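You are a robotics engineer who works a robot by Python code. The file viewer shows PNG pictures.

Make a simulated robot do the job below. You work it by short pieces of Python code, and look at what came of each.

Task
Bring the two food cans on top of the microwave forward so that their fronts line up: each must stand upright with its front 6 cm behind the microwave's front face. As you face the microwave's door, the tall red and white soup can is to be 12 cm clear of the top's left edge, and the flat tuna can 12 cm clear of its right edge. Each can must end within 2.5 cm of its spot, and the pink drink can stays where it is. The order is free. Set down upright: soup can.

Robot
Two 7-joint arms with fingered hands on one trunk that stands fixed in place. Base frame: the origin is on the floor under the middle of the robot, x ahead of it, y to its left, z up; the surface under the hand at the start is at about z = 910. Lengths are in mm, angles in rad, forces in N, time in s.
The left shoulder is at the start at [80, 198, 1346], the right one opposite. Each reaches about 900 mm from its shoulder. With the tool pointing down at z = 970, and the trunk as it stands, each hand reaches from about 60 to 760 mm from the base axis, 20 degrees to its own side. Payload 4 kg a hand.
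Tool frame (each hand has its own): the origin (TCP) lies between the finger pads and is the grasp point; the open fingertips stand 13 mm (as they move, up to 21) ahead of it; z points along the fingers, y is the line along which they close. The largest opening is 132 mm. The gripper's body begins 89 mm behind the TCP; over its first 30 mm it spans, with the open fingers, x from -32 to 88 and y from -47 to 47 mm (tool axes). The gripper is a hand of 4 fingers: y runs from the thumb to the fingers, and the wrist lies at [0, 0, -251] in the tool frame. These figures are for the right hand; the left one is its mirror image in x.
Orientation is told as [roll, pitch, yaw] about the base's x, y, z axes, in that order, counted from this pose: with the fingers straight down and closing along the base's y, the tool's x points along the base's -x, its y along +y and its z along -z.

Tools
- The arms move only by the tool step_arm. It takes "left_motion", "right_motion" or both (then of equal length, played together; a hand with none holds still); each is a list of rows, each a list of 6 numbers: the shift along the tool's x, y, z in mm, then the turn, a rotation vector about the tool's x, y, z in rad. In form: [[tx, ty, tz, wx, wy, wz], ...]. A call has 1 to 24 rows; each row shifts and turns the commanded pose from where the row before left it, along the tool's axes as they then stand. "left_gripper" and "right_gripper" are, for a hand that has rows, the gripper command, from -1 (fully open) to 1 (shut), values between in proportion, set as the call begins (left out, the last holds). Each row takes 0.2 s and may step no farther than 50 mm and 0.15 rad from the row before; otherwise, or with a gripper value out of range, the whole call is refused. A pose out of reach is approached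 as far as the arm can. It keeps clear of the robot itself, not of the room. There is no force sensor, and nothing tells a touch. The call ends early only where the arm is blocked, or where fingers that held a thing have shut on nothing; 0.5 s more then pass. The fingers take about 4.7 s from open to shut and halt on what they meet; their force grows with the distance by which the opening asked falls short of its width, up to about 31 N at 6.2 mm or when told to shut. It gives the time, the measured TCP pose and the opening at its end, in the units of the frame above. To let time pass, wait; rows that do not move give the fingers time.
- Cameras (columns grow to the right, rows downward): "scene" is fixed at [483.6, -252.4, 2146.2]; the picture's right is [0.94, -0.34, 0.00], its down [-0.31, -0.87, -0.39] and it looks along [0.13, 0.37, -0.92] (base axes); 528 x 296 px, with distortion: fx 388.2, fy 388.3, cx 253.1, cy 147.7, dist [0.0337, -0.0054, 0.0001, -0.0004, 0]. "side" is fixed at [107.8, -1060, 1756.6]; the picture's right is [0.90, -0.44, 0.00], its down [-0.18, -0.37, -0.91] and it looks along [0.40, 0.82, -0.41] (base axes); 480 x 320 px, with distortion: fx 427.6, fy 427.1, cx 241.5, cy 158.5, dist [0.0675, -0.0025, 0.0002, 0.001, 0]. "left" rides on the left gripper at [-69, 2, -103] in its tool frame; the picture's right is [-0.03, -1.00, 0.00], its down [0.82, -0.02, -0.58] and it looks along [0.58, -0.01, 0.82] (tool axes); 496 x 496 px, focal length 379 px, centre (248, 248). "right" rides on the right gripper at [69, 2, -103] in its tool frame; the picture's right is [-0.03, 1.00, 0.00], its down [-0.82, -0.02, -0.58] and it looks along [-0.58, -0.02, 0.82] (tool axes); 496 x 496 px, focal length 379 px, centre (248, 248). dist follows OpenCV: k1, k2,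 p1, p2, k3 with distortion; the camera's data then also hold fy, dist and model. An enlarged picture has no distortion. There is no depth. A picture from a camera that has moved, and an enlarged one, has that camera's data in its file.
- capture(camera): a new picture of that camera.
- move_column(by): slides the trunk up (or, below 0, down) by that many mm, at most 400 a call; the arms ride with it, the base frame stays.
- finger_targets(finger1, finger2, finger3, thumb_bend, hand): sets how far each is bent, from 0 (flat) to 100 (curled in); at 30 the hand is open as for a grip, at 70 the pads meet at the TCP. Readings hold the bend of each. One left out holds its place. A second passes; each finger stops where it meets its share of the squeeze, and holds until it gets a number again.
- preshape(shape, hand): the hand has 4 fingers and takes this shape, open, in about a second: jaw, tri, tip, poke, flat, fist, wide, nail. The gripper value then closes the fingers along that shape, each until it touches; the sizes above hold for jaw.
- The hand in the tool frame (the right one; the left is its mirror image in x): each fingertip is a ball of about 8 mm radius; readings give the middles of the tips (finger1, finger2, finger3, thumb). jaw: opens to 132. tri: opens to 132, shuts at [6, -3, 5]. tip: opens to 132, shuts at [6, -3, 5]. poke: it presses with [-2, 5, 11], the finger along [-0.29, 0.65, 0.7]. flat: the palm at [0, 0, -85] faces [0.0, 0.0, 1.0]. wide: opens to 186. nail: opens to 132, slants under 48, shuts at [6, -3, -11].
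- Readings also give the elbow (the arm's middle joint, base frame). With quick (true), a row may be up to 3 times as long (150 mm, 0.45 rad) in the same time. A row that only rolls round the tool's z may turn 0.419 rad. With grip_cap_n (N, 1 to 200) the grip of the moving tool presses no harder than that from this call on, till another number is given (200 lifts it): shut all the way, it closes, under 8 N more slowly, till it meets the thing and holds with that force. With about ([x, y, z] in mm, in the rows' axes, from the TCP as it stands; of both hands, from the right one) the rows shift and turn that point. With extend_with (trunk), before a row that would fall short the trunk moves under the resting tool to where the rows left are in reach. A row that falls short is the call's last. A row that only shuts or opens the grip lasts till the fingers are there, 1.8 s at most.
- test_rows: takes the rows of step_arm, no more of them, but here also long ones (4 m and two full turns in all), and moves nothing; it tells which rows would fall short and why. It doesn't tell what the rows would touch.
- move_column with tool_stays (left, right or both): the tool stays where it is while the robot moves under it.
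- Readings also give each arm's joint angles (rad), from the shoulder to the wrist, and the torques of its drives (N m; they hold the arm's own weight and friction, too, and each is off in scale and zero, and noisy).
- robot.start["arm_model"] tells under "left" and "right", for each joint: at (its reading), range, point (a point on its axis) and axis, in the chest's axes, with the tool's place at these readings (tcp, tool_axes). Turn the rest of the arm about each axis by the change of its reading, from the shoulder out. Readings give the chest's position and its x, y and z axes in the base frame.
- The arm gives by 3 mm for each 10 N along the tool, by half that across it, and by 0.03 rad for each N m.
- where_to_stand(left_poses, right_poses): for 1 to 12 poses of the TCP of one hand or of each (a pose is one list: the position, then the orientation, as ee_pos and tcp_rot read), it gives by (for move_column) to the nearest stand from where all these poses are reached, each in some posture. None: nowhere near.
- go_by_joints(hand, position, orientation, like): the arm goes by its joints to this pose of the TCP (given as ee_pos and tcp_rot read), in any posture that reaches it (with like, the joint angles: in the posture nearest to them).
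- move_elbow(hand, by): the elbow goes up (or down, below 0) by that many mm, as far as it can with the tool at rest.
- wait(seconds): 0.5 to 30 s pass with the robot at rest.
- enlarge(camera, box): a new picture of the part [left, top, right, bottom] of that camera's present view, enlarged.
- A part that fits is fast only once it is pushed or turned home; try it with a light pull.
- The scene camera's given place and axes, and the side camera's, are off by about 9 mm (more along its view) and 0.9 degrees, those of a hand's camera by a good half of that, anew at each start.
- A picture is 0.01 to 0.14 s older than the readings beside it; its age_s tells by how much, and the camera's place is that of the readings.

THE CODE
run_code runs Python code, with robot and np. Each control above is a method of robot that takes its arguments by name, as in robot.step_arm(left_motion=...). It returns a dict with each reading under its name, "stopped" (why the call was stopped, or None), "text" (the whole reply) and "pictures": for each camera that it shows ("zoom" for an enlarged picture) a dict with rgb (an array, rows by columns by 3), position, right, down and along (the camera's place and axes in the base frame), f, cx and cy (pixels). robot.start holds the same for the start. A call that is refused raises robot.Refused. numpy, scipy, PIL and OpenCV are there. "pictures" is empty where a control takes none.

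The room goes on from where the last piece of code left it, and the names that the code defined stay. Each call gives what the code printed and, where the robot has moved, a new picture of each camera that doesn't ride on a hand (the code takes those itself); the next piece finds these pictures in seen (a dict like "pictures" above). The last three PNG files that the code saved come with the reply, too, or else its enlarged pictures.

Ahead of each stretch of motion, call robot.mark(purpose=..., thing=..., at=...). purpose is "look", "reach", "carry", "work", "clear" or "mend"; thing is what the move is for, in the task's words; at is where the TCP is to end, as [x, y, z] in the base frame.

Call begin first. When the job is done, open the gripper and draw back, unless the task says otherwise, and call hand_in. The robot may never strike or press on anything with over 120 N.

Request:
begin()

```text
The code runs in /workdir/runs/start0.
clock: 0.0
left_ee_pos: [681.7, 198.1, 1282.7]
left_tcp_rot: [-0.001, 0.002, -0.001]
left_opening: 131.9
left_shape: jaw
left_bend: [30.0, 30.0, 30.0, 30.0]
left_fingertips: [[-17.7, 73.8, 5.0], [17.9, 73.9, 5.2], [18.5, -74.2, 5.2], [-18.3, -74.3, 5.4]]
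left_joint angles: [0.0, 1.492, 0.483, 0.063, 1.927, 2.773, -2.786]
left_joint torques: [1.32, 16.6, 6.71, 8.73, -0.18, -0.03, 0.1]
left_elbow: [386.1, 197.9, 1433.0]
right_ee_pos: [645.0, -404.1, 1103.1]
right_tcp_rot: [0.002, -0.001, 0.0]
right_opening: 131.6
right_shape: jaw
right_bend: [30.0, 30.0, 30.0, 30.0]
right_fingertips: [[18.2, 74.2, 4.4], [-18.2, 73.9, 4.0], [-18.3, -73.6, 4.3], [18.0, -73.6, 5.4]]
right_joint angles: [0.353, 0.93, 0.496, 0.595, 1.979, 2.717, 0.056]
right_joint torques: [-0.76, 27.6, 8.45, 6.11, 0.0, 0.1, 0.16]
right_elbow: [366.1, -300.5, 1258.3]
trunk travel left (down, up): [-755.0, 85.0]
chest position: [5.6, -1.2, 1345.7]
chest axes: [[1.0, 0.0, -0.004], [0.0, 1.0, 0.0007], [0.004, -0.0007, 1.0]]
at 0 s; pictures: scene, side
```

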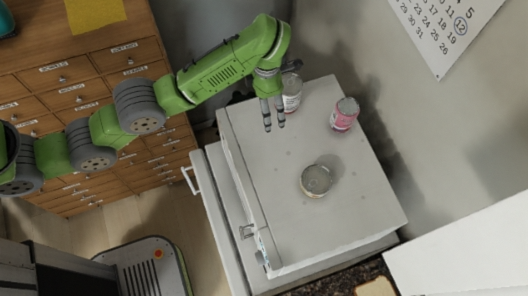

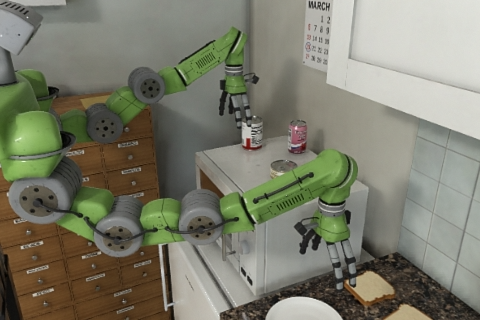

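```python
from PIL import Image
import cv2, json
print(robot.start.keys())
print(robot.start["arm_model"])
def save(p,name,scale=1):
    im=Image.fromarray(p['rgb'])
    if scale!=1: im=im.resize((int(im.width*scale),int(im.height*scale)),Image.LANCZOS)
    im.save(name)
def info(p): return {k:(np.round(v,4).tolist() if not isinstance(v,str) else v) for k,v in p.items() if k!='rgb'}
for k,p in robot.start['pictures'].items(): print(k,info(p))
z1=robot.enlarge(camera='scene',box=[200,50,430,290])['pictures']['zoom']; print(info(z1),z1['rgb'].shape); save(z1,'a.png')
z2=robot.enlarge(camera='side',box=[180,100,380,300])['pictures']['zoom']; print(info(z2),z2['rgb'].shape); save(z2,'b.png')
L0=robot.capture(camera='left')['pictures']['left']; print(info(L0)); save(L0,'c.png',2)
```

```text
dict_keys(['stopped', 'text', 'clock', 'left_ee_pos', 'left_tcp_rot', 'left_opening', 'left_shape', 'left_bend', 'left_fingertips', 'left_joint angles', 'left_joint torques', 'left_elbow', 'right_ee_pos', 'right_tcp_rot', 'right_opening', 'right_shape', 'right_bend', 'right_fingertips', 'right_joint angles', 'right_joint torques', 'right_elbow', 'trunk travel left (down, up)', 'chest position', 'chest axes', 'pictures', 'arm_model'])
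{'left': {'at': [0.0, 1.49295, 0.48415, 0.06283, 1.92719, 2.77368, -2.78502], 'range': [[-1.8675, 1.8675], [-1.15192, 2.16421], [-0.45379, 1.65806], [0.03491, 2.56563], [-2.86234, 2.86234], [-2.86234, 2.86234], [-3.00197, 3.00197]], 'point': [[74.2, 198.5, 100.4], [74.6, 198.5, 0.3], [242.1, 198.5, -12.1], [381.7, 198.5, 88.0], [485.0, 198.5, 100.4], [669.7, 198.6, 194.9], [670.2, 198.6, 124.9]], 'axis': [[-0.004, 0.0007, 1.0], [0.0, -1.0, 0.0007], [0.0, -1.0, 0.0007], [0.0, -1.0, 0.0007], [-0.8901, -0.0003, -0.4557], [-0.8151, 0.3024, 0.4942], [-0.007, 0.0009, 1.0]], 'slides': [False, False, False, False, False, False, False], 'tcp': [671.5, 198.4, -56.4], 'tool_axes': [[-1.0, -0.0003, -0.007], [-0.0003, 1.0, -0.0009], [0.007, -0.0009, -1.0]]}, 'right': {'at': [0.35221, 0.93096, 0.49585, 0.59551, 1.97973, 2.71678, 0.05603], 'range': [[-1.8675, 1.8675], [-1.15192, 2.16421], [-0.45379, 1.65806], [0.03491, 2.56563], [-2.86234, 2.86234], [-2.86234, 2.86234], [-3.00197, 3.00197]], 'point': [[74.2, -196.5, 100.6], [74.6, -196.6, 0.6], [201.4, -243.1, -99.2], [362.2, -302.3, -86.9], [459.4, -338.0, -76.3], [634.3, -402.3, 15.0], [634.8, -402.4, -55.0]], 'axis': [[0.004, -0.0007, -1.0], [-0.345, -0.9386, -0.0007], [-0.345, -0.9386, -0.0007], [-0.345, -0.9386, -0.0007], [0.8428, -0.3101, 0.4399], [0.8686, 0.0479, -0.4933], [0.008, -0.0004, -1.0]], 'slides': [False, False, False, False, False, False, False], 'tcp': [636.3, -402.4, -236.4], 'tool_axes': [[-1.0, 0.0005, -0.008], [0.0005, 1.0, -0.0004], [0.008, -0.0004, -1.0]]}}
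scene {'position': [483.6, -252.4, 2146.2], 'right': [0.9414, -0.3372, 0.0], 'down': [-0.3105, -0.8667, -0.3904], 'along': [0.1316, 0.3675, -0.9207], 'f': 388.2, 'cx': 253.1, 'cy': 147.7, 'fy': 388.3, 'dist': [0.0337, -0.0054, 0.0001, -0.0004, 0.0], 'model': 'radial', 'age_s': 0.07}
right {'position': [574.8, -402.4, 1206.6], 'right': [0.0266, 0.9997, 0.001], 'down': [0.8166, -0.0223, 0.5768], 'along': [0.5766, -0.0145, -0.8169], 'f': 378.8, 'cx': 248.0, 'cy': 248.0, 'age_s': 0.025}
left {'position': [751.1, 196.5, 1387.1], 'right': [0.0243, -0.9997, 0.0001], 'down': [-0.8161, -0.0198, 0.5777], 'along': [-0.5775, -0.0141, -0.8162], 'f': 378.8, 'cx': 248.0, 'cy': 248.0, 'age_s': 0.026}
side {'position': [107.8, -1060.0, 1756.6], 'right': [0.8993, -0.4372, 0.0], 'down': [-0.1801, -0.3704, -0.9112], 'along': [0.3984, 0.8195, -0.4119], 'f': 427.6, 'cx': 241.5, 'cy': 158.5, 'fy': 427.1, 'dist': [0.0675, -0.0025, 0.0002, 0.001, 0.0], 'model': 'radial', 'age_s': 0.109}
{'position': [483.6, -252.4, 2146.2], 'right': [0.9414, -0.3372, 0.0], 'down': [-0.3105, -0.8667, -0.3904], 'along': [0.1316, 0.3675, -0.9207], 'f': 481.2, 'cx': 190.3, 'cy': 120.6, 'age_s': 0.07} (296, 528, 3)
{'position': [107.8, -1060.0, 1756.6], 'right': [0.8993, -0.4372, 0.0], 'down': [-0.1801, -0.3704, -0.9112], 'along': [0.3984, 0.8195, -0.4119], 'f': 687.8, 'cx': 178.9, 'cy': 93.9, 'age_s': 0.109} (320, 480, 3)
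{'position': [751.1, 196.5, 1387.1], 'right': [0.0243, -0.9997, 0.0001], 'down': [-0.8161, -0.0198, 0.5777], 'along': [-0.5775, -0.0141, -0.8162], 'f': 378.8, 'cx': 248.0, 'cy': 248.0, 'age_s': 0.026}
at 0 s; pictures: a.png, b.png, c.png
```

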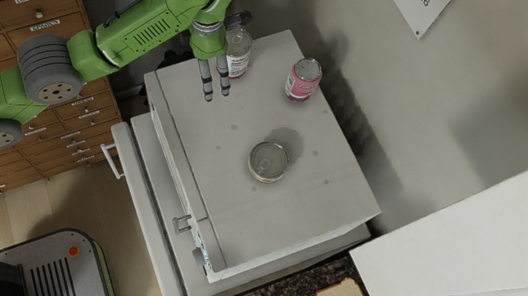

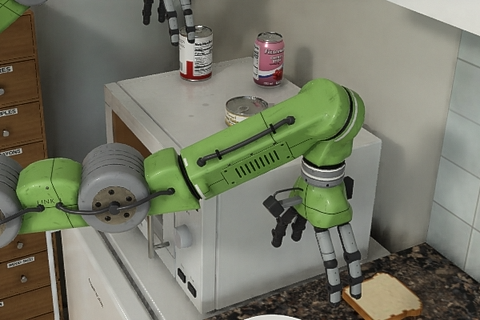

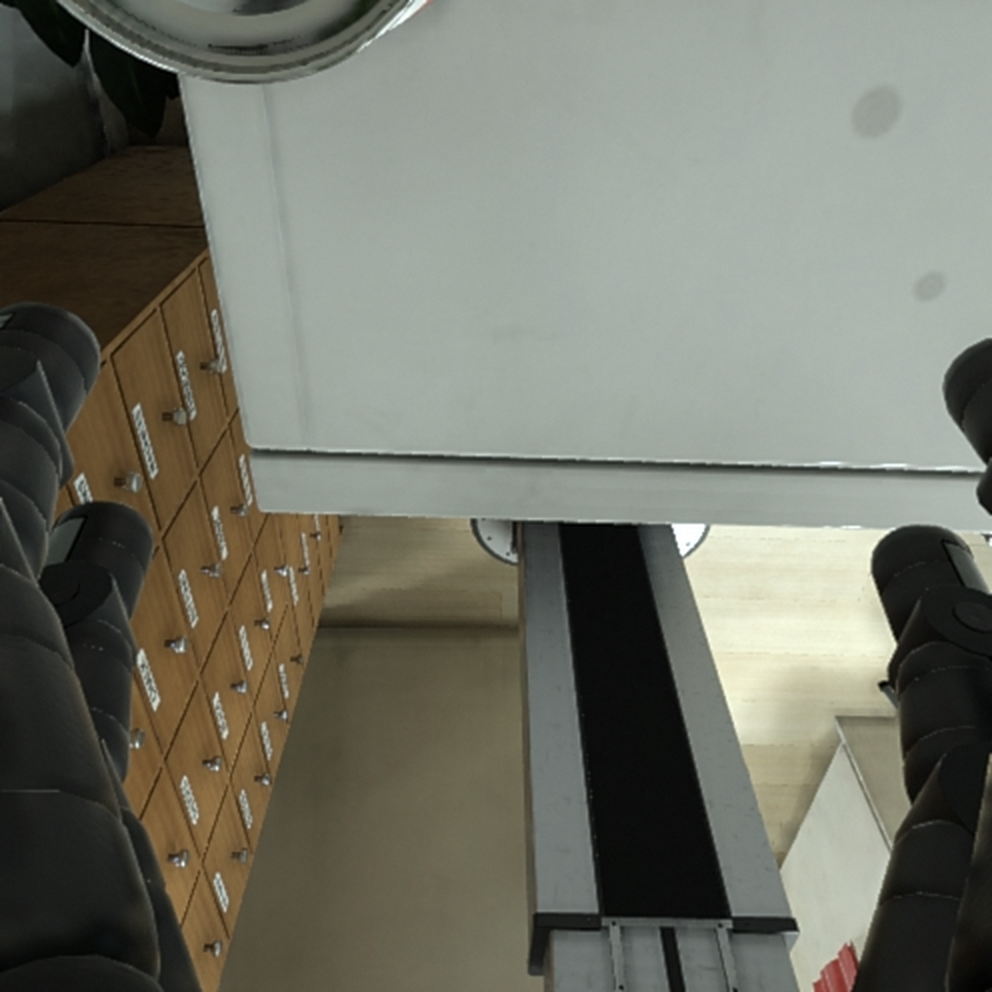

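```python
def zoom(cam,box,name,scale=2):
    z=robot.enlarge(camera=cam,box=box)['pictures']['zoom']; save(z,name,scale); return z
zs1=zoom('scene',[205,55,375,150],'a.png')
zs2=zoom('scene',[230,185,420,292],'b.png')
zs3=zoom('scene',[275,155,365,205],'c.png')
for z in (zs1,zs2,zs3): print(info(z))
```

```text
{'position': [483.6, -252.4, 2146.2], 'right': [0.9414, -0.3372, 0.0], 'down': [-0.3105, -0.8667, -0.3904], 'along': [0.1316, 0.3675, -0.9207], 'f': 1208.4, 'cx': 149.6, 'cy': 288.4, 'age_s': 0.07}
{'position': [483.6, -252.4, 2146.2], 'right': [0.9414, -0.3372, 0.0], 'down': [-0.3105, -0.8667, -0.3904], 'along': [0.1316, 0.3675, -0.9207], 'f': 1078.9, 'cx': 65.3, 'cy': -103.0, 'age_s': 0.07}
{'position': [483.6, -252.4, 2146.2], 'right': [0.9414, -0.3372, 0.0], 'down': [-0.3105, -0.8667, -0.3904], 'along': [0.1316, 0.3675, -0.9207], 'f': 2284.8, 'cx': -129.2, 'cy': -42.0, 'age_s': 0.07}
at 0 s; pictures: a.png, b.png, c.png
```

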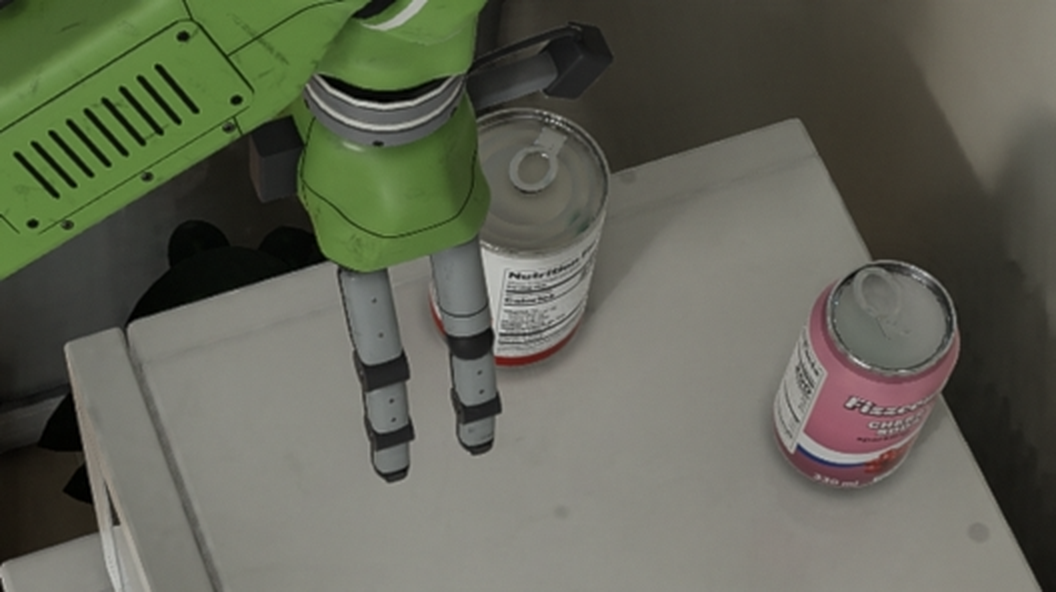

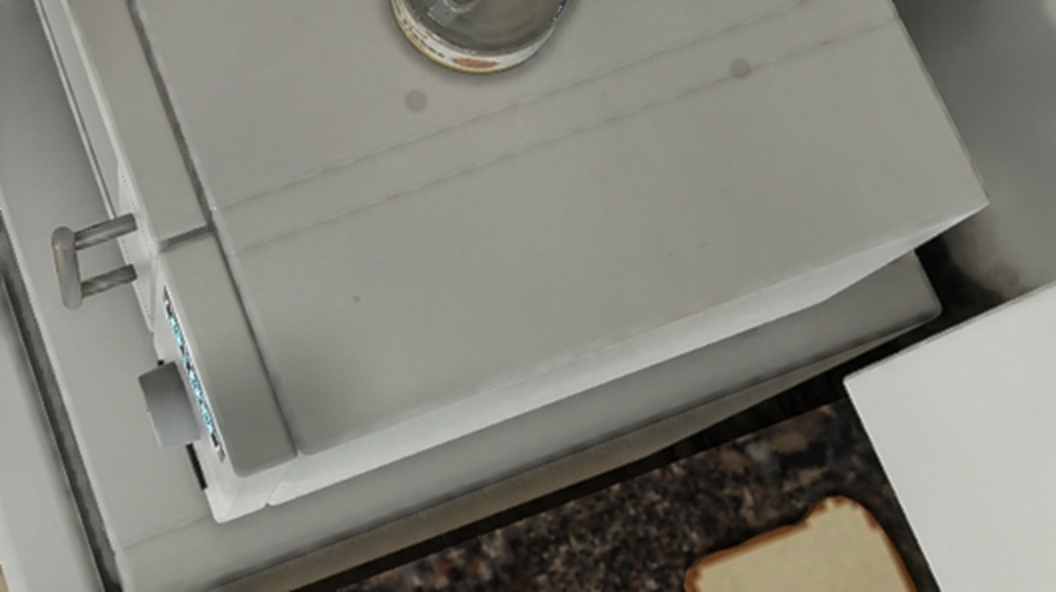

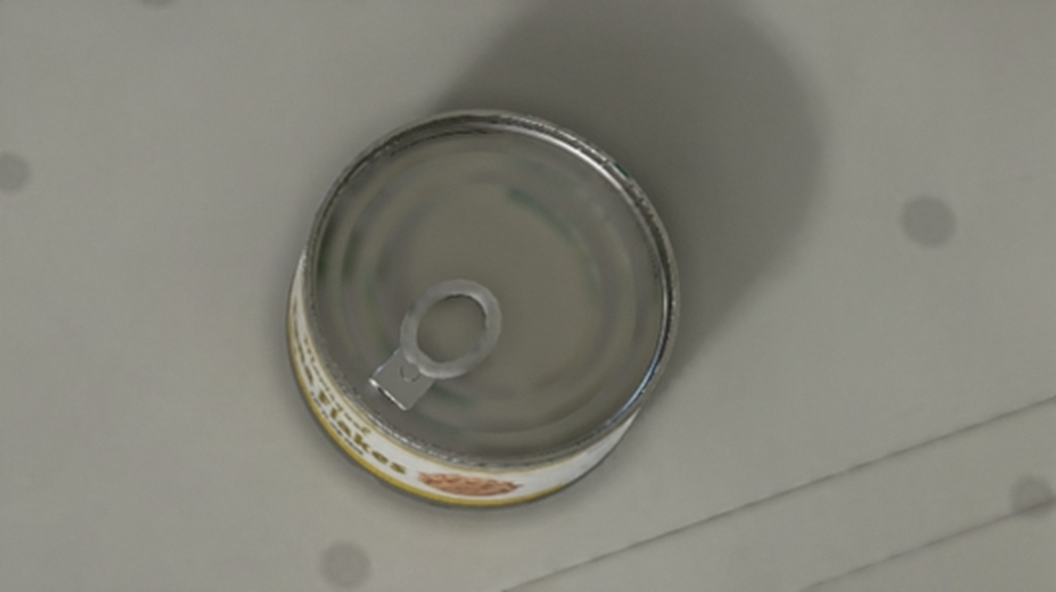

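```python
zd1=zoom('side',[185,100,320,190],'a.png')
zd2=zoom('side',[230,160,380,260],'b.png')
zd3=zoom('side',[200,210,335,300],'c.png')
for z in (zd1,zd2,zd3): print(info(z))
```

```text
{'position': [107.8, -1060.0, 1756.6], 'right': [0.8993, -0.4372, 0.0], 'down': [-0.1801, -0.3704, -0.9112], 'along': [0.3984, 0.8195, -0.4119], 'f': 1519.1, 'cx': 201.3, 'cy': 207.7, 'age_s': 0.109}
{'position': [107.8, -1060.0, 1756.6], 'right': [0.8993, -0.4372, 0.0], 'down': [-0.1801, -0.3704, -0.9112], 'along': [0.3984, 0.8195, -0.4119], 'f': 1371.3, 'cx': 38.0, 'cy': -4.7, 'age_s': 0.109}
{'position': [107.8, -1060.0, 1756.6], 'right': [0.8993, -0.4372, 0.0], 'down': [-0.1801, -0.3704, -0.9112], 'along': [0.3984, 0.8195, -0.4119], 'f': 1525.9, 'cx': 147.7, 'cy': -182.5, 'age_s': 0.109}
at 0 s; pictures: a.png, b.png, c.png
```

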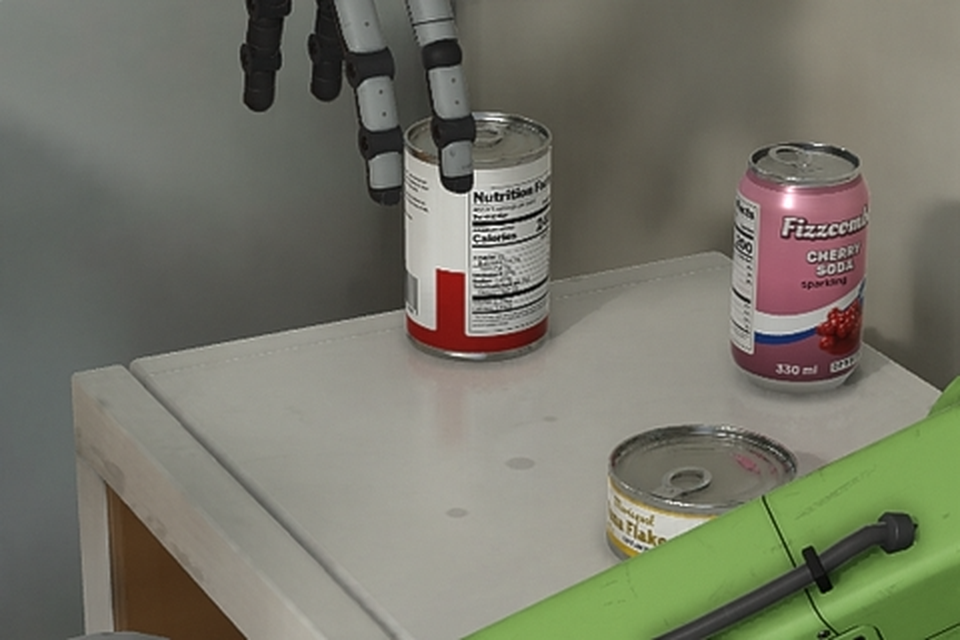

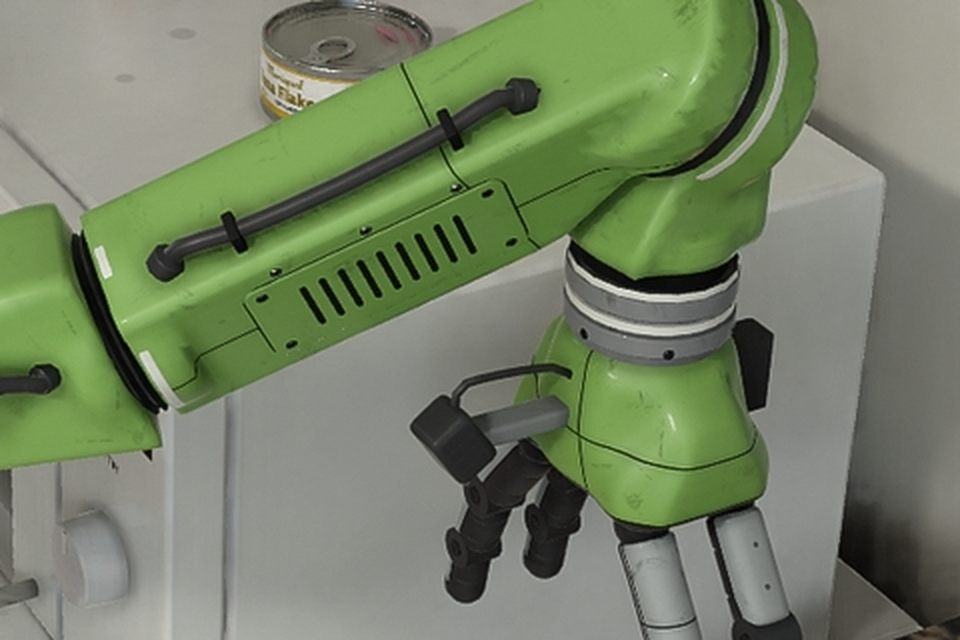

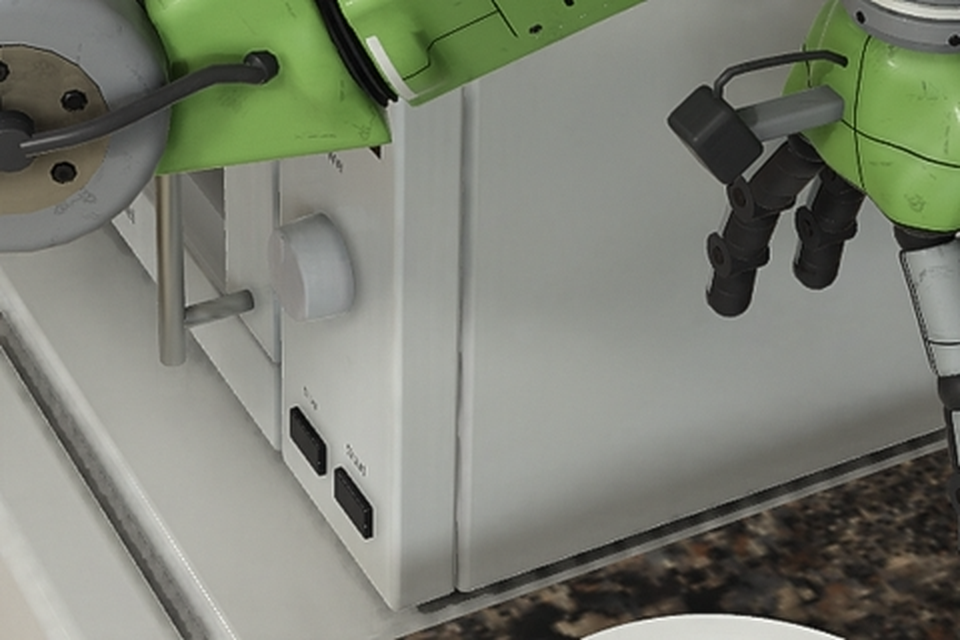

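```python
def ray(p,uv,s=2):
    u=(uv[0]+0.5)/s-0.5; v=(uv[1]+0.5)/s-0.5
    d=np.array(p['along'])+np.array(p['right'])*(u-p['cx'])/p['f']+np.array(p['down'])*(v-p['cy'])/p['f']
    return np.array(p['position'],float), d/np.linalg.norm(d)
def tri(rs):
    A=np.zeros((3,3));b=np.zeros(3)
    for o,d in rs:
        M=np.eye(3)-np.outer(d,d);A+=M;b+=M@o
    x=np.linalg.solve(A,b)
    return x,[round(np.linalg.norm(np.cross(x-o,d)),1) for o,d in rs]
def onz(p,uv,z,s=2):
    o,d=ray(p,uv,s); return o+d*(z-o[2])/d[2]
obs={
'FL':[(zs1,(65,346)),(zd1,(73,376)),(L0,(260,512))],
'SL':[(zs1,(127,326)),(zd1,(130,363)),(L0,(250,449))],
'BL':[(zs1,(798,118)),(zd1,(722,252))],
'BR':[(zs2,(988,204)),(zd2,(884,175))],
'spB':[(zs3,(10,172)),(zd1,(456,513)),(L0,(930,286))],
'spA':[(zd1,(520,463)),(L0,(877,111))],
'spC':[(zs1,(561,512)),(zd1,(549,419))],
'souptop':[(zs1,(530,181)),(zd1,(478,139))],
'tunatop':[(zs3,(492,289)),(zd1,(703,467))],
'pinktop':[(zs1,(891,317)),(zd1,(805,162))],
}
for k,v in obs.items():
    x,r=tri([ray(p,uv) for p,uv in v]); print(k,x.round(1),r)
R0=robot.capture(camera='right')['pictures']['right']; save(R0,'a.png',2)
zs4=zoom('scene',[245,100,335,170],'b.png')
zd4=zoom('side',[290,220,380,300],'c.png')
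print(info(zs4),info(zd4))
```

```text
FL [ 568.7  289.5 1142. ] [np.float64(8.8), np.float64(8.3), np.float64(2.5)]
SL [ 599.3  288.5 1143.6] [np.float64(9.1), np.float64(8.3), np.float64(2.8)]
BL [ 951.6  293.3 1139.1] [np.float64(11.2), np.float64(11.2)]
BR [ 946.1 -188.  1138. ] [np.float64(10.9), np.float64(10.9)]
spB [ 669.1   57.1 1146.5] [np.float64(9.7), np.float64(8.6), np.float64(3.1)]
spA [ 721.6   84.5 1145.3] [np.float64(3.6), np.float64(3.6)]
spC [ 758.9  135.7 1139.8] [np.float64(8.9), np.float64(8.9)]
souptop [ 775.8  244.7 1248.4] [np.float64(7.7), np.float64(7.7)]
tunatop [ 757.3  -10.3 1175.6] [np.float64(8.9), np.float64(8.9)]
pinktop [ 894.1  127.7 1253.9] [np.float64(9.7), np.float64(9.7)]
{'position': [483.6, -252.4, 2146.2], 'right': [0.9414, -0.3372, 0.0], 'down': [-0.3105, -0.8667, -0.3904], 'along': [0.1316, 0.3675, -0.9207], 'f': 1644.0, 'cx': 107.9, 'cy': 201.8, 'age_s': 0.07} {'position': [107.8, -1060.0, 1756.6], 'right': [0.8993, -0.4372, 0.0], 'down': [-0.1801, -0.3704, -0.9112], 'along': [0.3984, 0.8195, -0.4119], 'f': 1721.8, 'cx': -133.2, 'cy': -245.8, 'age_s': 0.109}
at 0 s; pictures: a.png, b.png, c.png
```

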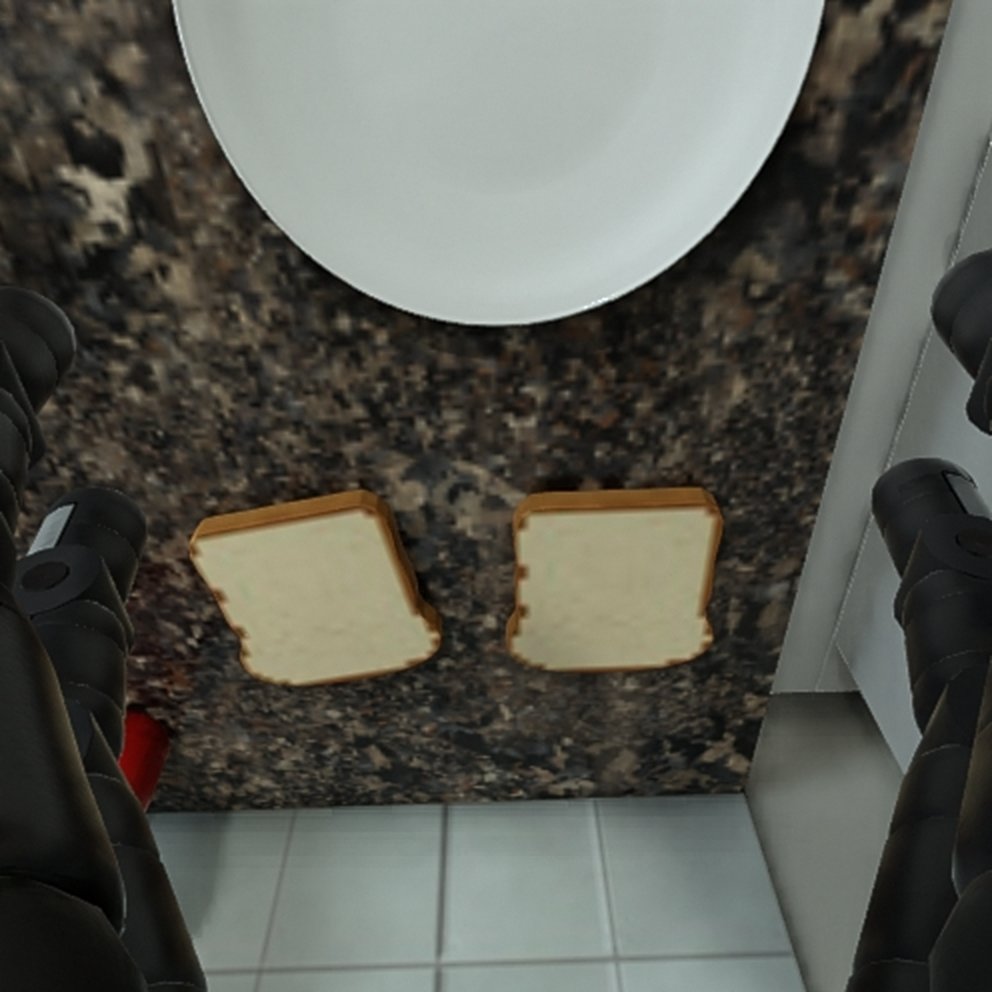

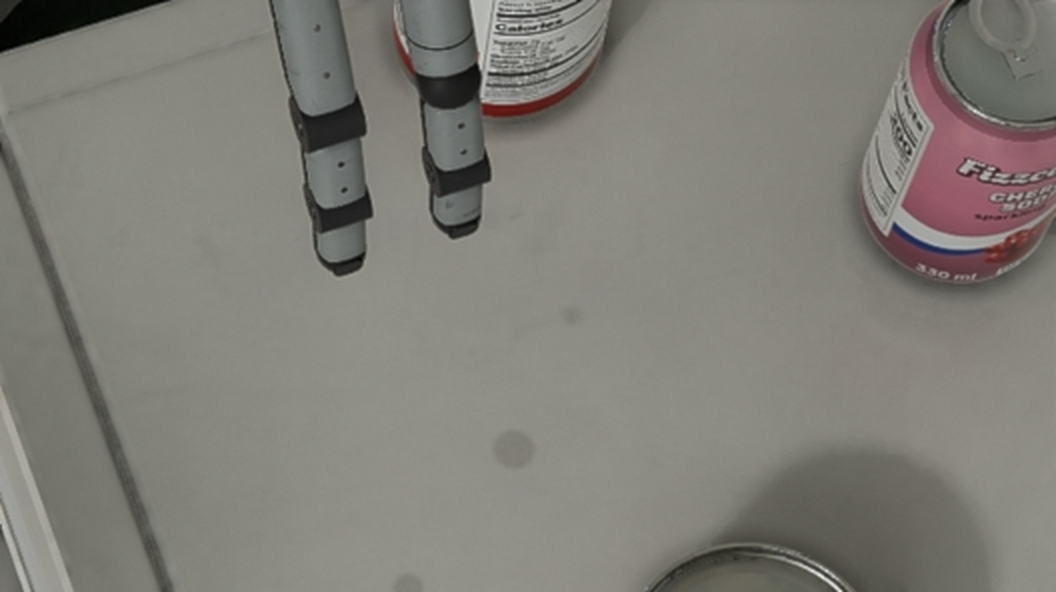

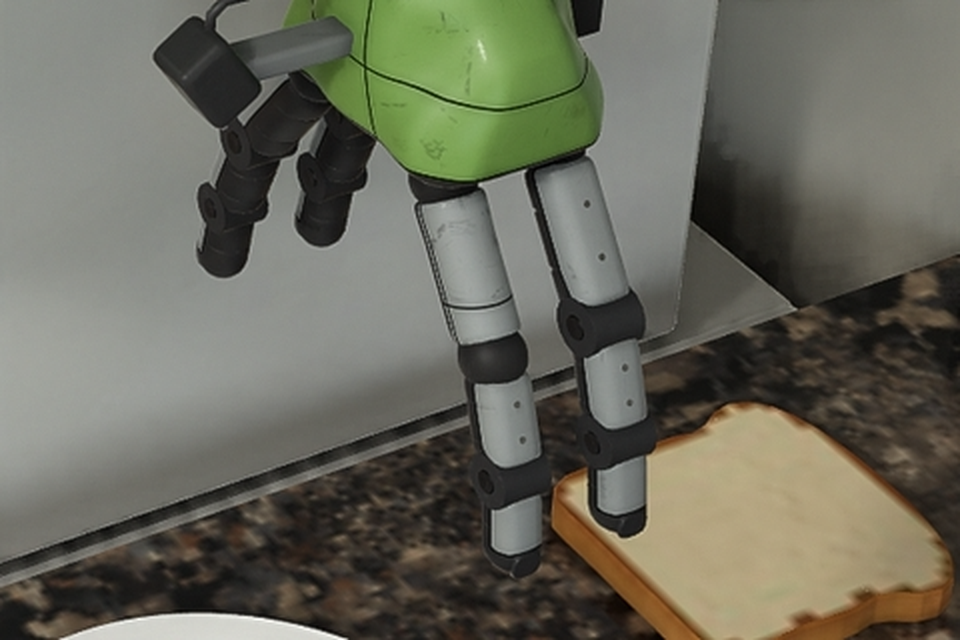

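```python
from scipy.spatial.transform import Rotation as Rot
from scipy.optimize import least_squares
R0t=np.diag([-1.,1,-1])
def Rtool(rpy): return Rot.from_euler('xyz',rpy).as_matrix()@R0t
st=robot.start
def tips(st,h):
    R=Rtool(st[h+'_tcp_rot']); return [np.array(st[h+'_ee_pos'])+R@np.array(t) for t in st[h+'_fingertips']]
tl=tips(st,'left'); tr=tips(st,'right')
for z in (zs1,zs2,zs3,zs4,z1): z['cam']='scene'
for z in (zd1,zd2,zd3,zd4,z2): z['cam']='side'
L0['cam']='left'; R0['cam']='right'
cams=['scene','side','left','right']
def campose(p,C):
    c=C[p['cam']]
    M=np.array([p['right'],p['down'],p['along']],float).T
    return np.array(p['position'],float)+M@c[:3], M@Rot.from_rotvec(c[3:]).as_matrix()
def proj(p,X,C,s=2):
    o,M=campose(p,C); q=(np.asarray(X)-o)@M
    u=q[...,0]/q[...,2]*p['f']+p['cx']; v=q[...,1]/q[...,2]*p['f']+p['cy']
    return np.stack([(u+0.5)*s-0.5,(v+0.5)*s-0.5],-1)
def cray(p,uv,C,s=2):
    o,M=campose(p,C); u=(uv[0]+0.5)/s-0.5; v=(uv[1]+0.5)/s-0.5
    d=M@np.array([(u-p['cx'])/p['f'],(v-p['cy'])/p['f'],1]); return o,d/np.linalg.norm(d)
def conz(p,uv,z,s=2):
    o,d=cray(p,uv,C,s); return o+d*(z-o[2])/d[2]
known=[(zd1,(326,85),tl[0]),(zd1,(258,95),tl[1]),(zd1,(384,187),tl[2]),(zd1,(456,175),tl[3]),
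(zs4,(340,247),tl[2]),(zs4,(455,211),tl[3]),
(zd4,(223,251),tr[0]),(zd4,(321,221),tr[1]),(zd4,(617,507),tr[2]),(zd4,(513,547),tr[3]),
(L0,(46,355),tl[0]),(L0,(105,549),tl[1]),(L0,(922,573),tl[2])]
obs['spA']=[(zd1,(520,463)),(L0,(877,111)),(zs4,(514,449))]
obs['spC']=[(zs4,(572,316)),(zd1,(549,419))]
obs['FR']=[(zs2,(238,476))]
obs['SR']=[(zs2,(298,455))]
obs['FRb']=[(zs2,(219,523)),(zd3,(394,611))]
obs['SRb']=[(zs2,(269,505)),(zd3,(459,593))]
flat=['FL','SL','BL','BR','spA','spB','spC','FR','SR']
def bundle():
    names=list(obs)
    x0=np.r_[np.zeros(24),1142,np.concatenate([tri([ray(p,uv) for p,uv in obs[k]])[0] if len({p['cam'] for p,_ in obs[k]})>1 else onz(*obs[k][0],1142) for k in names])]
    def unpack(x): return {c:x[6*i:6*i+6] for i,c in enumerate(cams)},x[24],{k:x[25+3*i:28+3*i] for i,k in enumerate(names)}
    def res(x):
        C,zt,P=unpack(x); r=[]
        for c in cams:
            k=1 if c in('scene','side') else 0.55
            r+=list(C[c][:3]/(np.array([6,6,9])*k))+list(C[c][3:]/(0.011*k))
        for p,uv,X in known:
            d=np.linalg.norm(X-np.array(p['position'])); r+=list((proj(p,X,C)-uv)/(2*p['f']/d*1.5))
        for k in names:
            for p,uv in obs[k]: r+=list((proj(p,P[k],C)-uv)/(2.5 if not k.startswith('sp') else 1.5))
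            if k in flat: r.append((P[k][2]-zt)/(0.3 if k.startswith('sp') else 1.0))
        return np.array(r)
    s=least_squares(res,x0,x_scale='jac'); C,zt,P=unpack(s.x)
    cov=np.linalg.inv(s.jac.T@s.jac); sd=np.sqrt(np.diag(cov))
    print('cost',s.cost,len(s.fun),'zt',zt,sd[24])
    for c in cams: print(c,C[c][:3].round(1),np.degrees(C[c][3:]).round(2))
    for i,k in enumerate(names): print(k,P[k].round(1),sd[25+3*i:28+3*i].round(1),[ (proj(p,P[k],C)-uv).round(1).tolist() for p,uv in obs[k]])
    print([(proj(p,X,C)-uv).round(1).tolist() for p,uv,X in known])
    return C,zt,P
C,zt,P=bundle()
```

```text
cost 13.632554714660634 119 zt 1138.4897788499902 0.8532858041844544
scene [  1.1  -0.3 -14.4] [-0.27  0.24 -0.12]
side [ 7.5  2.9 -3.3] [ 0.01 -0.68  0.11]
left [-7.2 -2.7  3.1] [ 0.11 -0.04 -0.57]
right [-0.  0.  0.] [-0. -0. -0.]
FL [ 566.6  294.3 1137.3] [1.1 1.3 1.1] [[0.2, -1.0], [0.3, -3.4], [1.5, 1.1]]
SL [ 597.4  293.8 1138. ] [1.1 1.3 1.1] [[-0.3, 0.1], [0.1, -1.9], [0.5, 0.0]]
BL [ 949.3  293.  1138.3] [1.8 2.2 1.3] [[1.0, 0.5], [-1.2, -0.9]]
BR [ 944.9 -192.7 1138.8] [1.7 1.7 1.2] [[0.7, -0.5], [-0.6, 1.3]]
spB [ 669.    59.9 1138.5] [0.8 0.9 0.9] [[-0.0, 0.2], [-0.1, -0.1], [-0.1, -0.3]]
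spA [ 719.8   94.  1138.6] [0.7 0.9 0.9] [[-0.2, 0.7], [-0.4, -0.3], [0.1, 0.4]]
spC [ 756.4  133.1 1138.5] [0.9 1.1 0.9] [[-0.3, -0.2], [0.5, 0.4]]
souptop [ 774.1  245.  1246.4] [1.4 2.1 2. ] [[-1.9, -0.2], [2.2, -0.1]]
tunatop [ 755.   -14.2 1175.4] [1.  1.2 1.7] [[0.4, 0.0], [-0.8, 0.1]]
pinktop [ 893.2  126.9 1252.6] [1.6 1.9 2. ] [[0.4, 0.0], [-0.5, 0.1]]
FR [ 564.2 -188.5 1138.5] [1.7 1.6 1.3] [[-0.0, 0.0]]
SR [ 593.2 -189.1 1138.5] [1.7 1.6 1.3] [[-0.0, 0.0]]
FRb [ 566.6 -190.3  865.5] [1.9 2.3 2.7] [[-0.1, -0.0], [0.1, -0.0]]
SRb [ 597.  -190.6  863.5] [1.9 2.3 2.7] [[-0.3, -0.0], [0.2, -0.0]]
[[-2.2, 1.1], [0.5, 1.2], [-1.3, 0.5], [-1.2, 1.0], [0.8, -1.0], [1.4, -1.6], [1.1, 0.9], [1.1, -0.2], [3.3, -1.8], [1.8, -0.1], [-4.5, 7.5], [-1.6, -4.3], [0.1, -1.1]]
at 0 s; pictures: none, as the robot has not moved
```

```python
def circ(c,r,z,n=120):
    t=np.linspace(0,2*np.pi,n); return np.c_[c[0]+r*np.cos(t),c[1]+r*np.sin(t),np.full(n,z)]
def fitcan(top,bot,x0):
    def res(x):
        r=[]
        for lst,z in((top,x[3]),(bot,zt+1)):
            for p,uvs in lst:
                q=proj(p,circ(x[:2],x[2],z,1500),C)
                for uv in uvs:
                    r.append(cv2.pointPolygonTest(q.astype(np.float32),(float(uv[0]),float(uv[1])),True))
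        return np.array(r)
    s=least_squares(res,x0,diff_step=1e-4); print(s.x.round(1),s.fun.round(1)); return s.x
soup=fitcan([(zs1,[(530,108),(610,180),(585,130),(590,234),(530,257)]),(zd1,[(404,139),(552,139),(480,111),(490,169)])],[(zs4,[(500,120),(560,106)]),(zd1,[(478,361),(550,330),(407,332)])],[774,245,36,1246])
tuna=fitcan([(zs3,[(480,109),(680,295),(304,280),(500,470),(620,160),(625,420),(355,160)]),(zd1,[(608,468),(703,424),(798,462)])],[(zs3,[(480,509),(287,330),(350,462)])],[755,-14,42,1175])
def overlay(p,polys,name,s=2):
    im=np.array(Image.fromarray(p['rgb']).resize((p['rgb'].shape[1]*s,p['rgb'].shape[0]*s),Image.LANCZOS))
    for X in polys:
        o,M=campose(p,C)
        X=np.asarray(X); X=X[(X-o)@M[:,2]>10]
        if len(X)>1: cv2.polylines(im,[(proj(p,X,C,s)*16).round().astype(np.int32)],False,(0,255,255),1,cv2.LINE_AA,4)
    Image.fromarray(im).save(name)
def canp(c): return [circ(c,c[2],zt),circ(c,c[2],c[3])]
topo=np.array([P[k] for k in('FL','BL','BR','FR','FL')])
for p,n in((zd1,'a.png'),(zs1,'b.png'),(L0,'c.png')): overlay(p,canp(soup)+canp(tuna)+[topo],n)
```

```text
[ 773.5  245.8   37.9 1245.5] [-0.2  1.9 -0.1 -0.4 -1.1 -0.2  0.7 -5.3 -4.   1.4 -0.6 -0.2 -0.3  1.6]
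[ 755.3  -13.6   42.4 1176.5] [ 0.6  1.1 -1.2 -3.5 -2.5  2.3  1.6  0.2 -1.  -1.4  1.8  0.6 -0.3]
at 0 s; pictures: a.png, b.png, c.png
```

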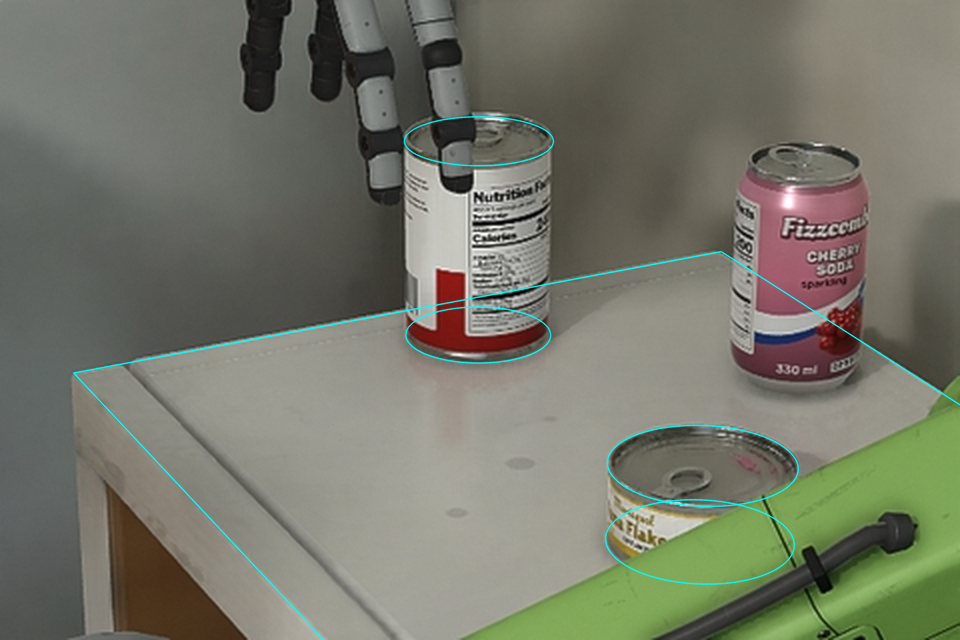

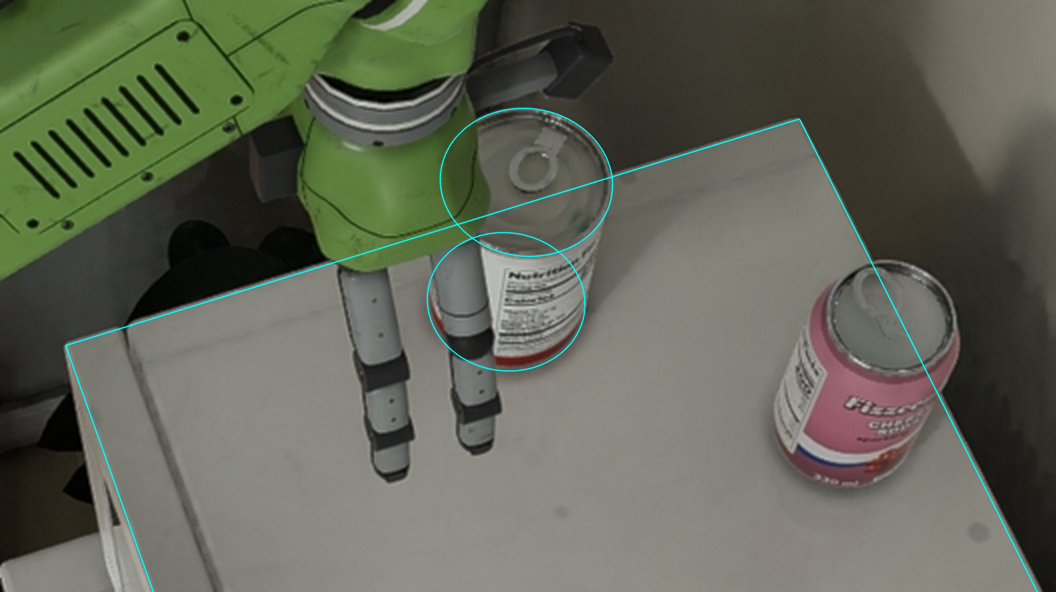

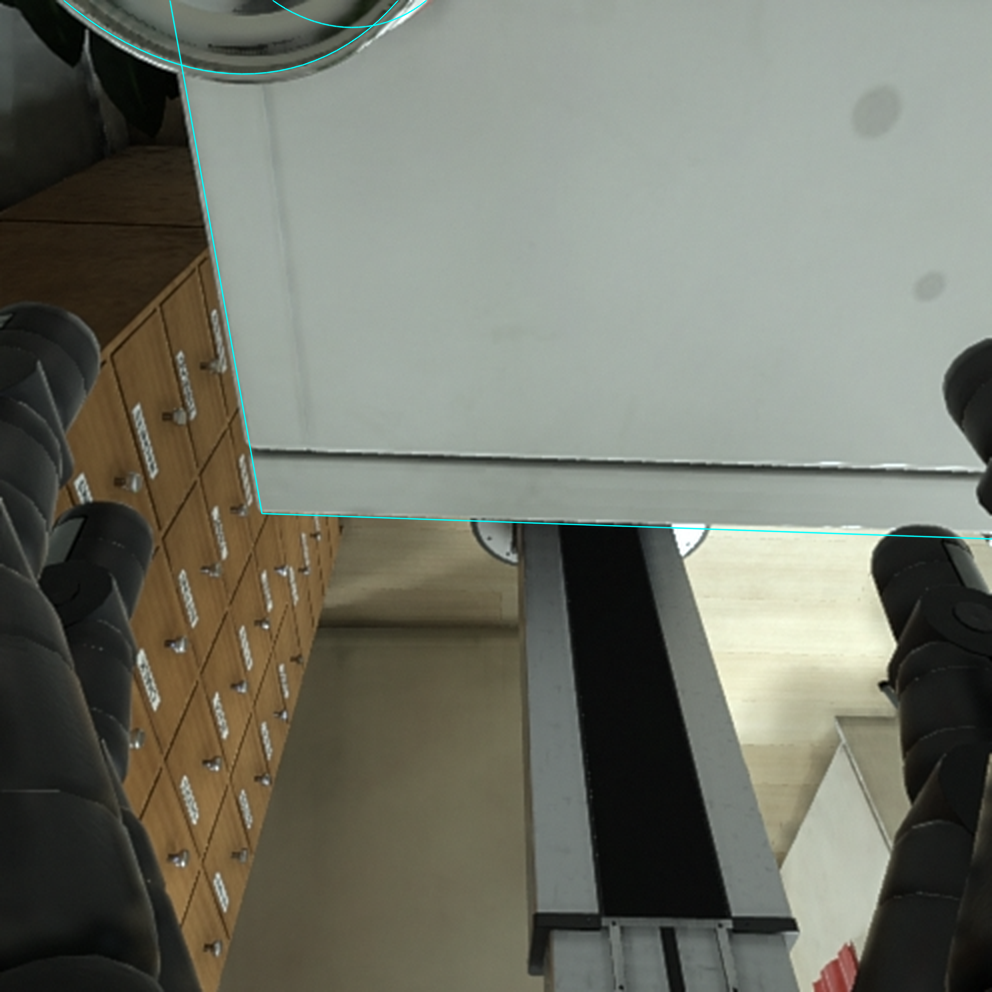

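```python
def onx(p,uv,x):
    o,d=cray(p,uv,C); return o+d*(x-o[0])/d[0]
for uv,x in(((223,251),626.8),((208,207),616),((234,146),616),((513,547),627),((485,482),616),((492,358),627),((443,185),627),((592,442),653),((574,325),653)):
    print((onx(zd4,uv,x)-np.array(st['right_ee_pos'])).round(1))
from scipy.interpolate import CubicSpline
def rows_from(poses,p0,R0):
    rows=[];p,R=np.array(p0,float),R0
    for q,Q in poses:
        rows.append([float(v) for v in np.r_[R.T@(q-p),Rot.from_matrix(R.T@Q).as_rotvec()]]); p,R=q,Q
    return rows
def bez(pts,n,Ra,Rb,rot_end=1.0):
    from math import comb
    pts=np.array(pts,float);k=len(pts)-1
    t=np.linspace(0,1,400); B=sum(comb(k,i)*((t**i)*(1-t)**(k-i))[:,None]*pts[i] for i in range(k+1))
    s=np.r_[0,np.cumsum(np.linalg.norm(np.diff(B,axis=0),axis=1))]; s/=s[-1]
    u=np.arange(1,n+1)/n; u=0.8*(3*u**2-2*u**3)+0.2*u
    w=Rot.from_matrix(Ra.T@Rb).as_rotvec()
    return [(np.array([np.interp(a,s,B[:,j]) for j in range(3)]),Ra@Rot.from_rotvec(w*min(1,a/rot_end)).as_matrix()) for a in u]
tilt=np.radians(23)
Rg=Rtool([0,-tilt,0]); zd=Rg[:,2]; print(zd)
p0=np.array(st['left_ee_pos']);Rs=Rtool(st['left_tcp_rot'])
gS=np.array([773,246,1218.])-12*zd
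tS=np.array([663.5,136.5,1218.])-12*zd
gT=np.array([755.3,-13.6,zt+21.5])-12*zd
tT=np.array([668,-27.5,zt+21.5])-12*zd
up=np.array([0,0,1.])
way=[gS-55*zd,gS,gS+25*up,tS+25*up,tS,tS-60*zd,gT-70*zd,gT,gT+25*up,tT+25*up,tT,tT-120*zd]
print(np.round(way))
r=robot.test_rows(left_motion=rows_from([(w,Rg) for w in way],p0,Rs)); print(r['text'])
```

```text
[-18.2  74.8  -4.4]
[-29.   68.8  19.6]
[-29.   57.1  49.4]
[-18.  -72.8  -6.2]
[-29.  -71.4  19.4]
[-18.  -56.   46.7]
[-18.  -28.2  86.4]
[  8.  -70.5  19.2]
[  8.  -57.9  50.5]
[ 0.39073113  0.         -0.92050485]
[[ 747.  246. 1280.]
 [ 768.  246. 1229.]
 [ 768.  246. 1254.]
 [ 659.  136. 1254.]
 [ 659.  136. 1229.]
 [ 635.  136. 1284.]
 [ 723.  -14. 1235.]
 [ 751.  -14. 1171.]
 [ 751.  -14. 1196.]
 [ 663.  -28. 1196.]
 [ 663.  -28. 1171.]
 [ 616.  -28. 1281.]]
every row is in reach
left fingertips at the last pose, as now bent (base frame): [[632.0, 46.0, 1285.0], [599.0, 46.0, 1271.0], [599.0, -102.0, 1271.0], [632.0, -102.0, 1285.0]]
at 0 s; pictures: scene, side
```

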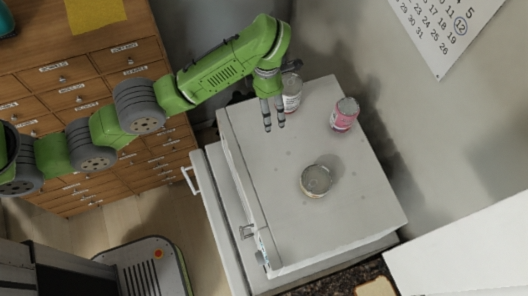

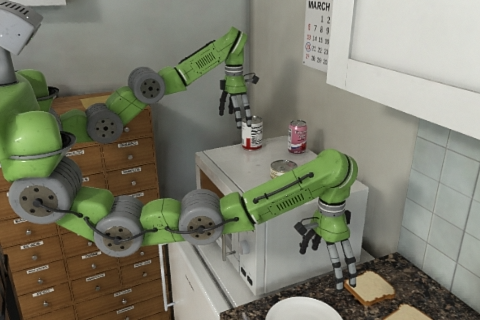

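```python
cmd=[p0.copy(),Rs.copy()]
def show(r):
    print('stopped',r['stopped'],'t',r['clock'],'pos',r['left_ee_pos'],'rot',r['left_tcp_rot'],'open',r['left_opening'])
    print(' tips',r['left_fingertips'],'bend',r['left_bend']); print(' q',r['left_joint angles'],'tau',r['left_joint torques'],'elbow',r['left_elbow'],'chest',r['chest position'],'right',r['right_ee_pos'])
def run(poses,**kw):
    global last
    rows=rows_from(poses,*cmd)
    last=robot.step_arm(left_motion=rows,**kw)
    cmd[0],cmd[1]=poses[-1][0].copy(),poses[-1][1].copy()
    print('cmd',cmd[0].round(1)); show(last); return last
pre=gS-52*zd
robot.mark(purpose='reach',thing='soup can',at=gS.round(1).tolist())
r=run(bez([p0,(p0+pre)/2+np.array([0,15,8]),pre-12*zd,pre],8,Rs,Rg))
print(r['pictures'].keys())
L1=robot.capture(camera='left')['pictures']['left']; L1['cam']='left'
overlay(L1,canp(soup)+canp(tuna)+[np.linspace(P['FL'],P['BL'],20),np.linspace(P['FL'],P['FR'],20)],'a.png')
def zoomc(cam,box):
    z=robot.enlarge(camera=cam,box=box)['pictures']['zoom']; z['cam']=cam; return z
def balls(r): return [circ(t,8,t[2],20) for t in tips(r,'left')]
d1=zoomc('side',[195,90,330,180]); overlay(d1,canp(soup)+balls(r),'b.png')
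s1=zoomc('scene',[205,55,375,150]); overlay(s1,canp(soup)+balls(r),'c.png')
```

```text
cmd [ 748.   246.  1276.9]
stopped None t 2.7 pos [744.6, 246.1, 1277.6] rot [0.004, -0.402, -0.002] open 131.9
 tips [[-17.7, 73.8, 5.0], [17.9, 73.9, 5.2], [18.5, -74.2, 5.2], [-18.3, -74.3, 5.4]] bend [30.0, 30.0, 30.0, 30.0]
 q [0.086, 1.126, 0.654, 0.506, 2.262, 2.403, -2.553] tau [1.03, 16.44, 7.21, 8.7, -0.18, -0.26, 0.07] elbow [389.1, 222.4, 1337.8] chest [4.0, -0.3, 1342.5] right [645.2, -403.7, 1103.6]
dict_keys([])
at 3 s; pictures: scene, side, a.png, b.png, c.png
```

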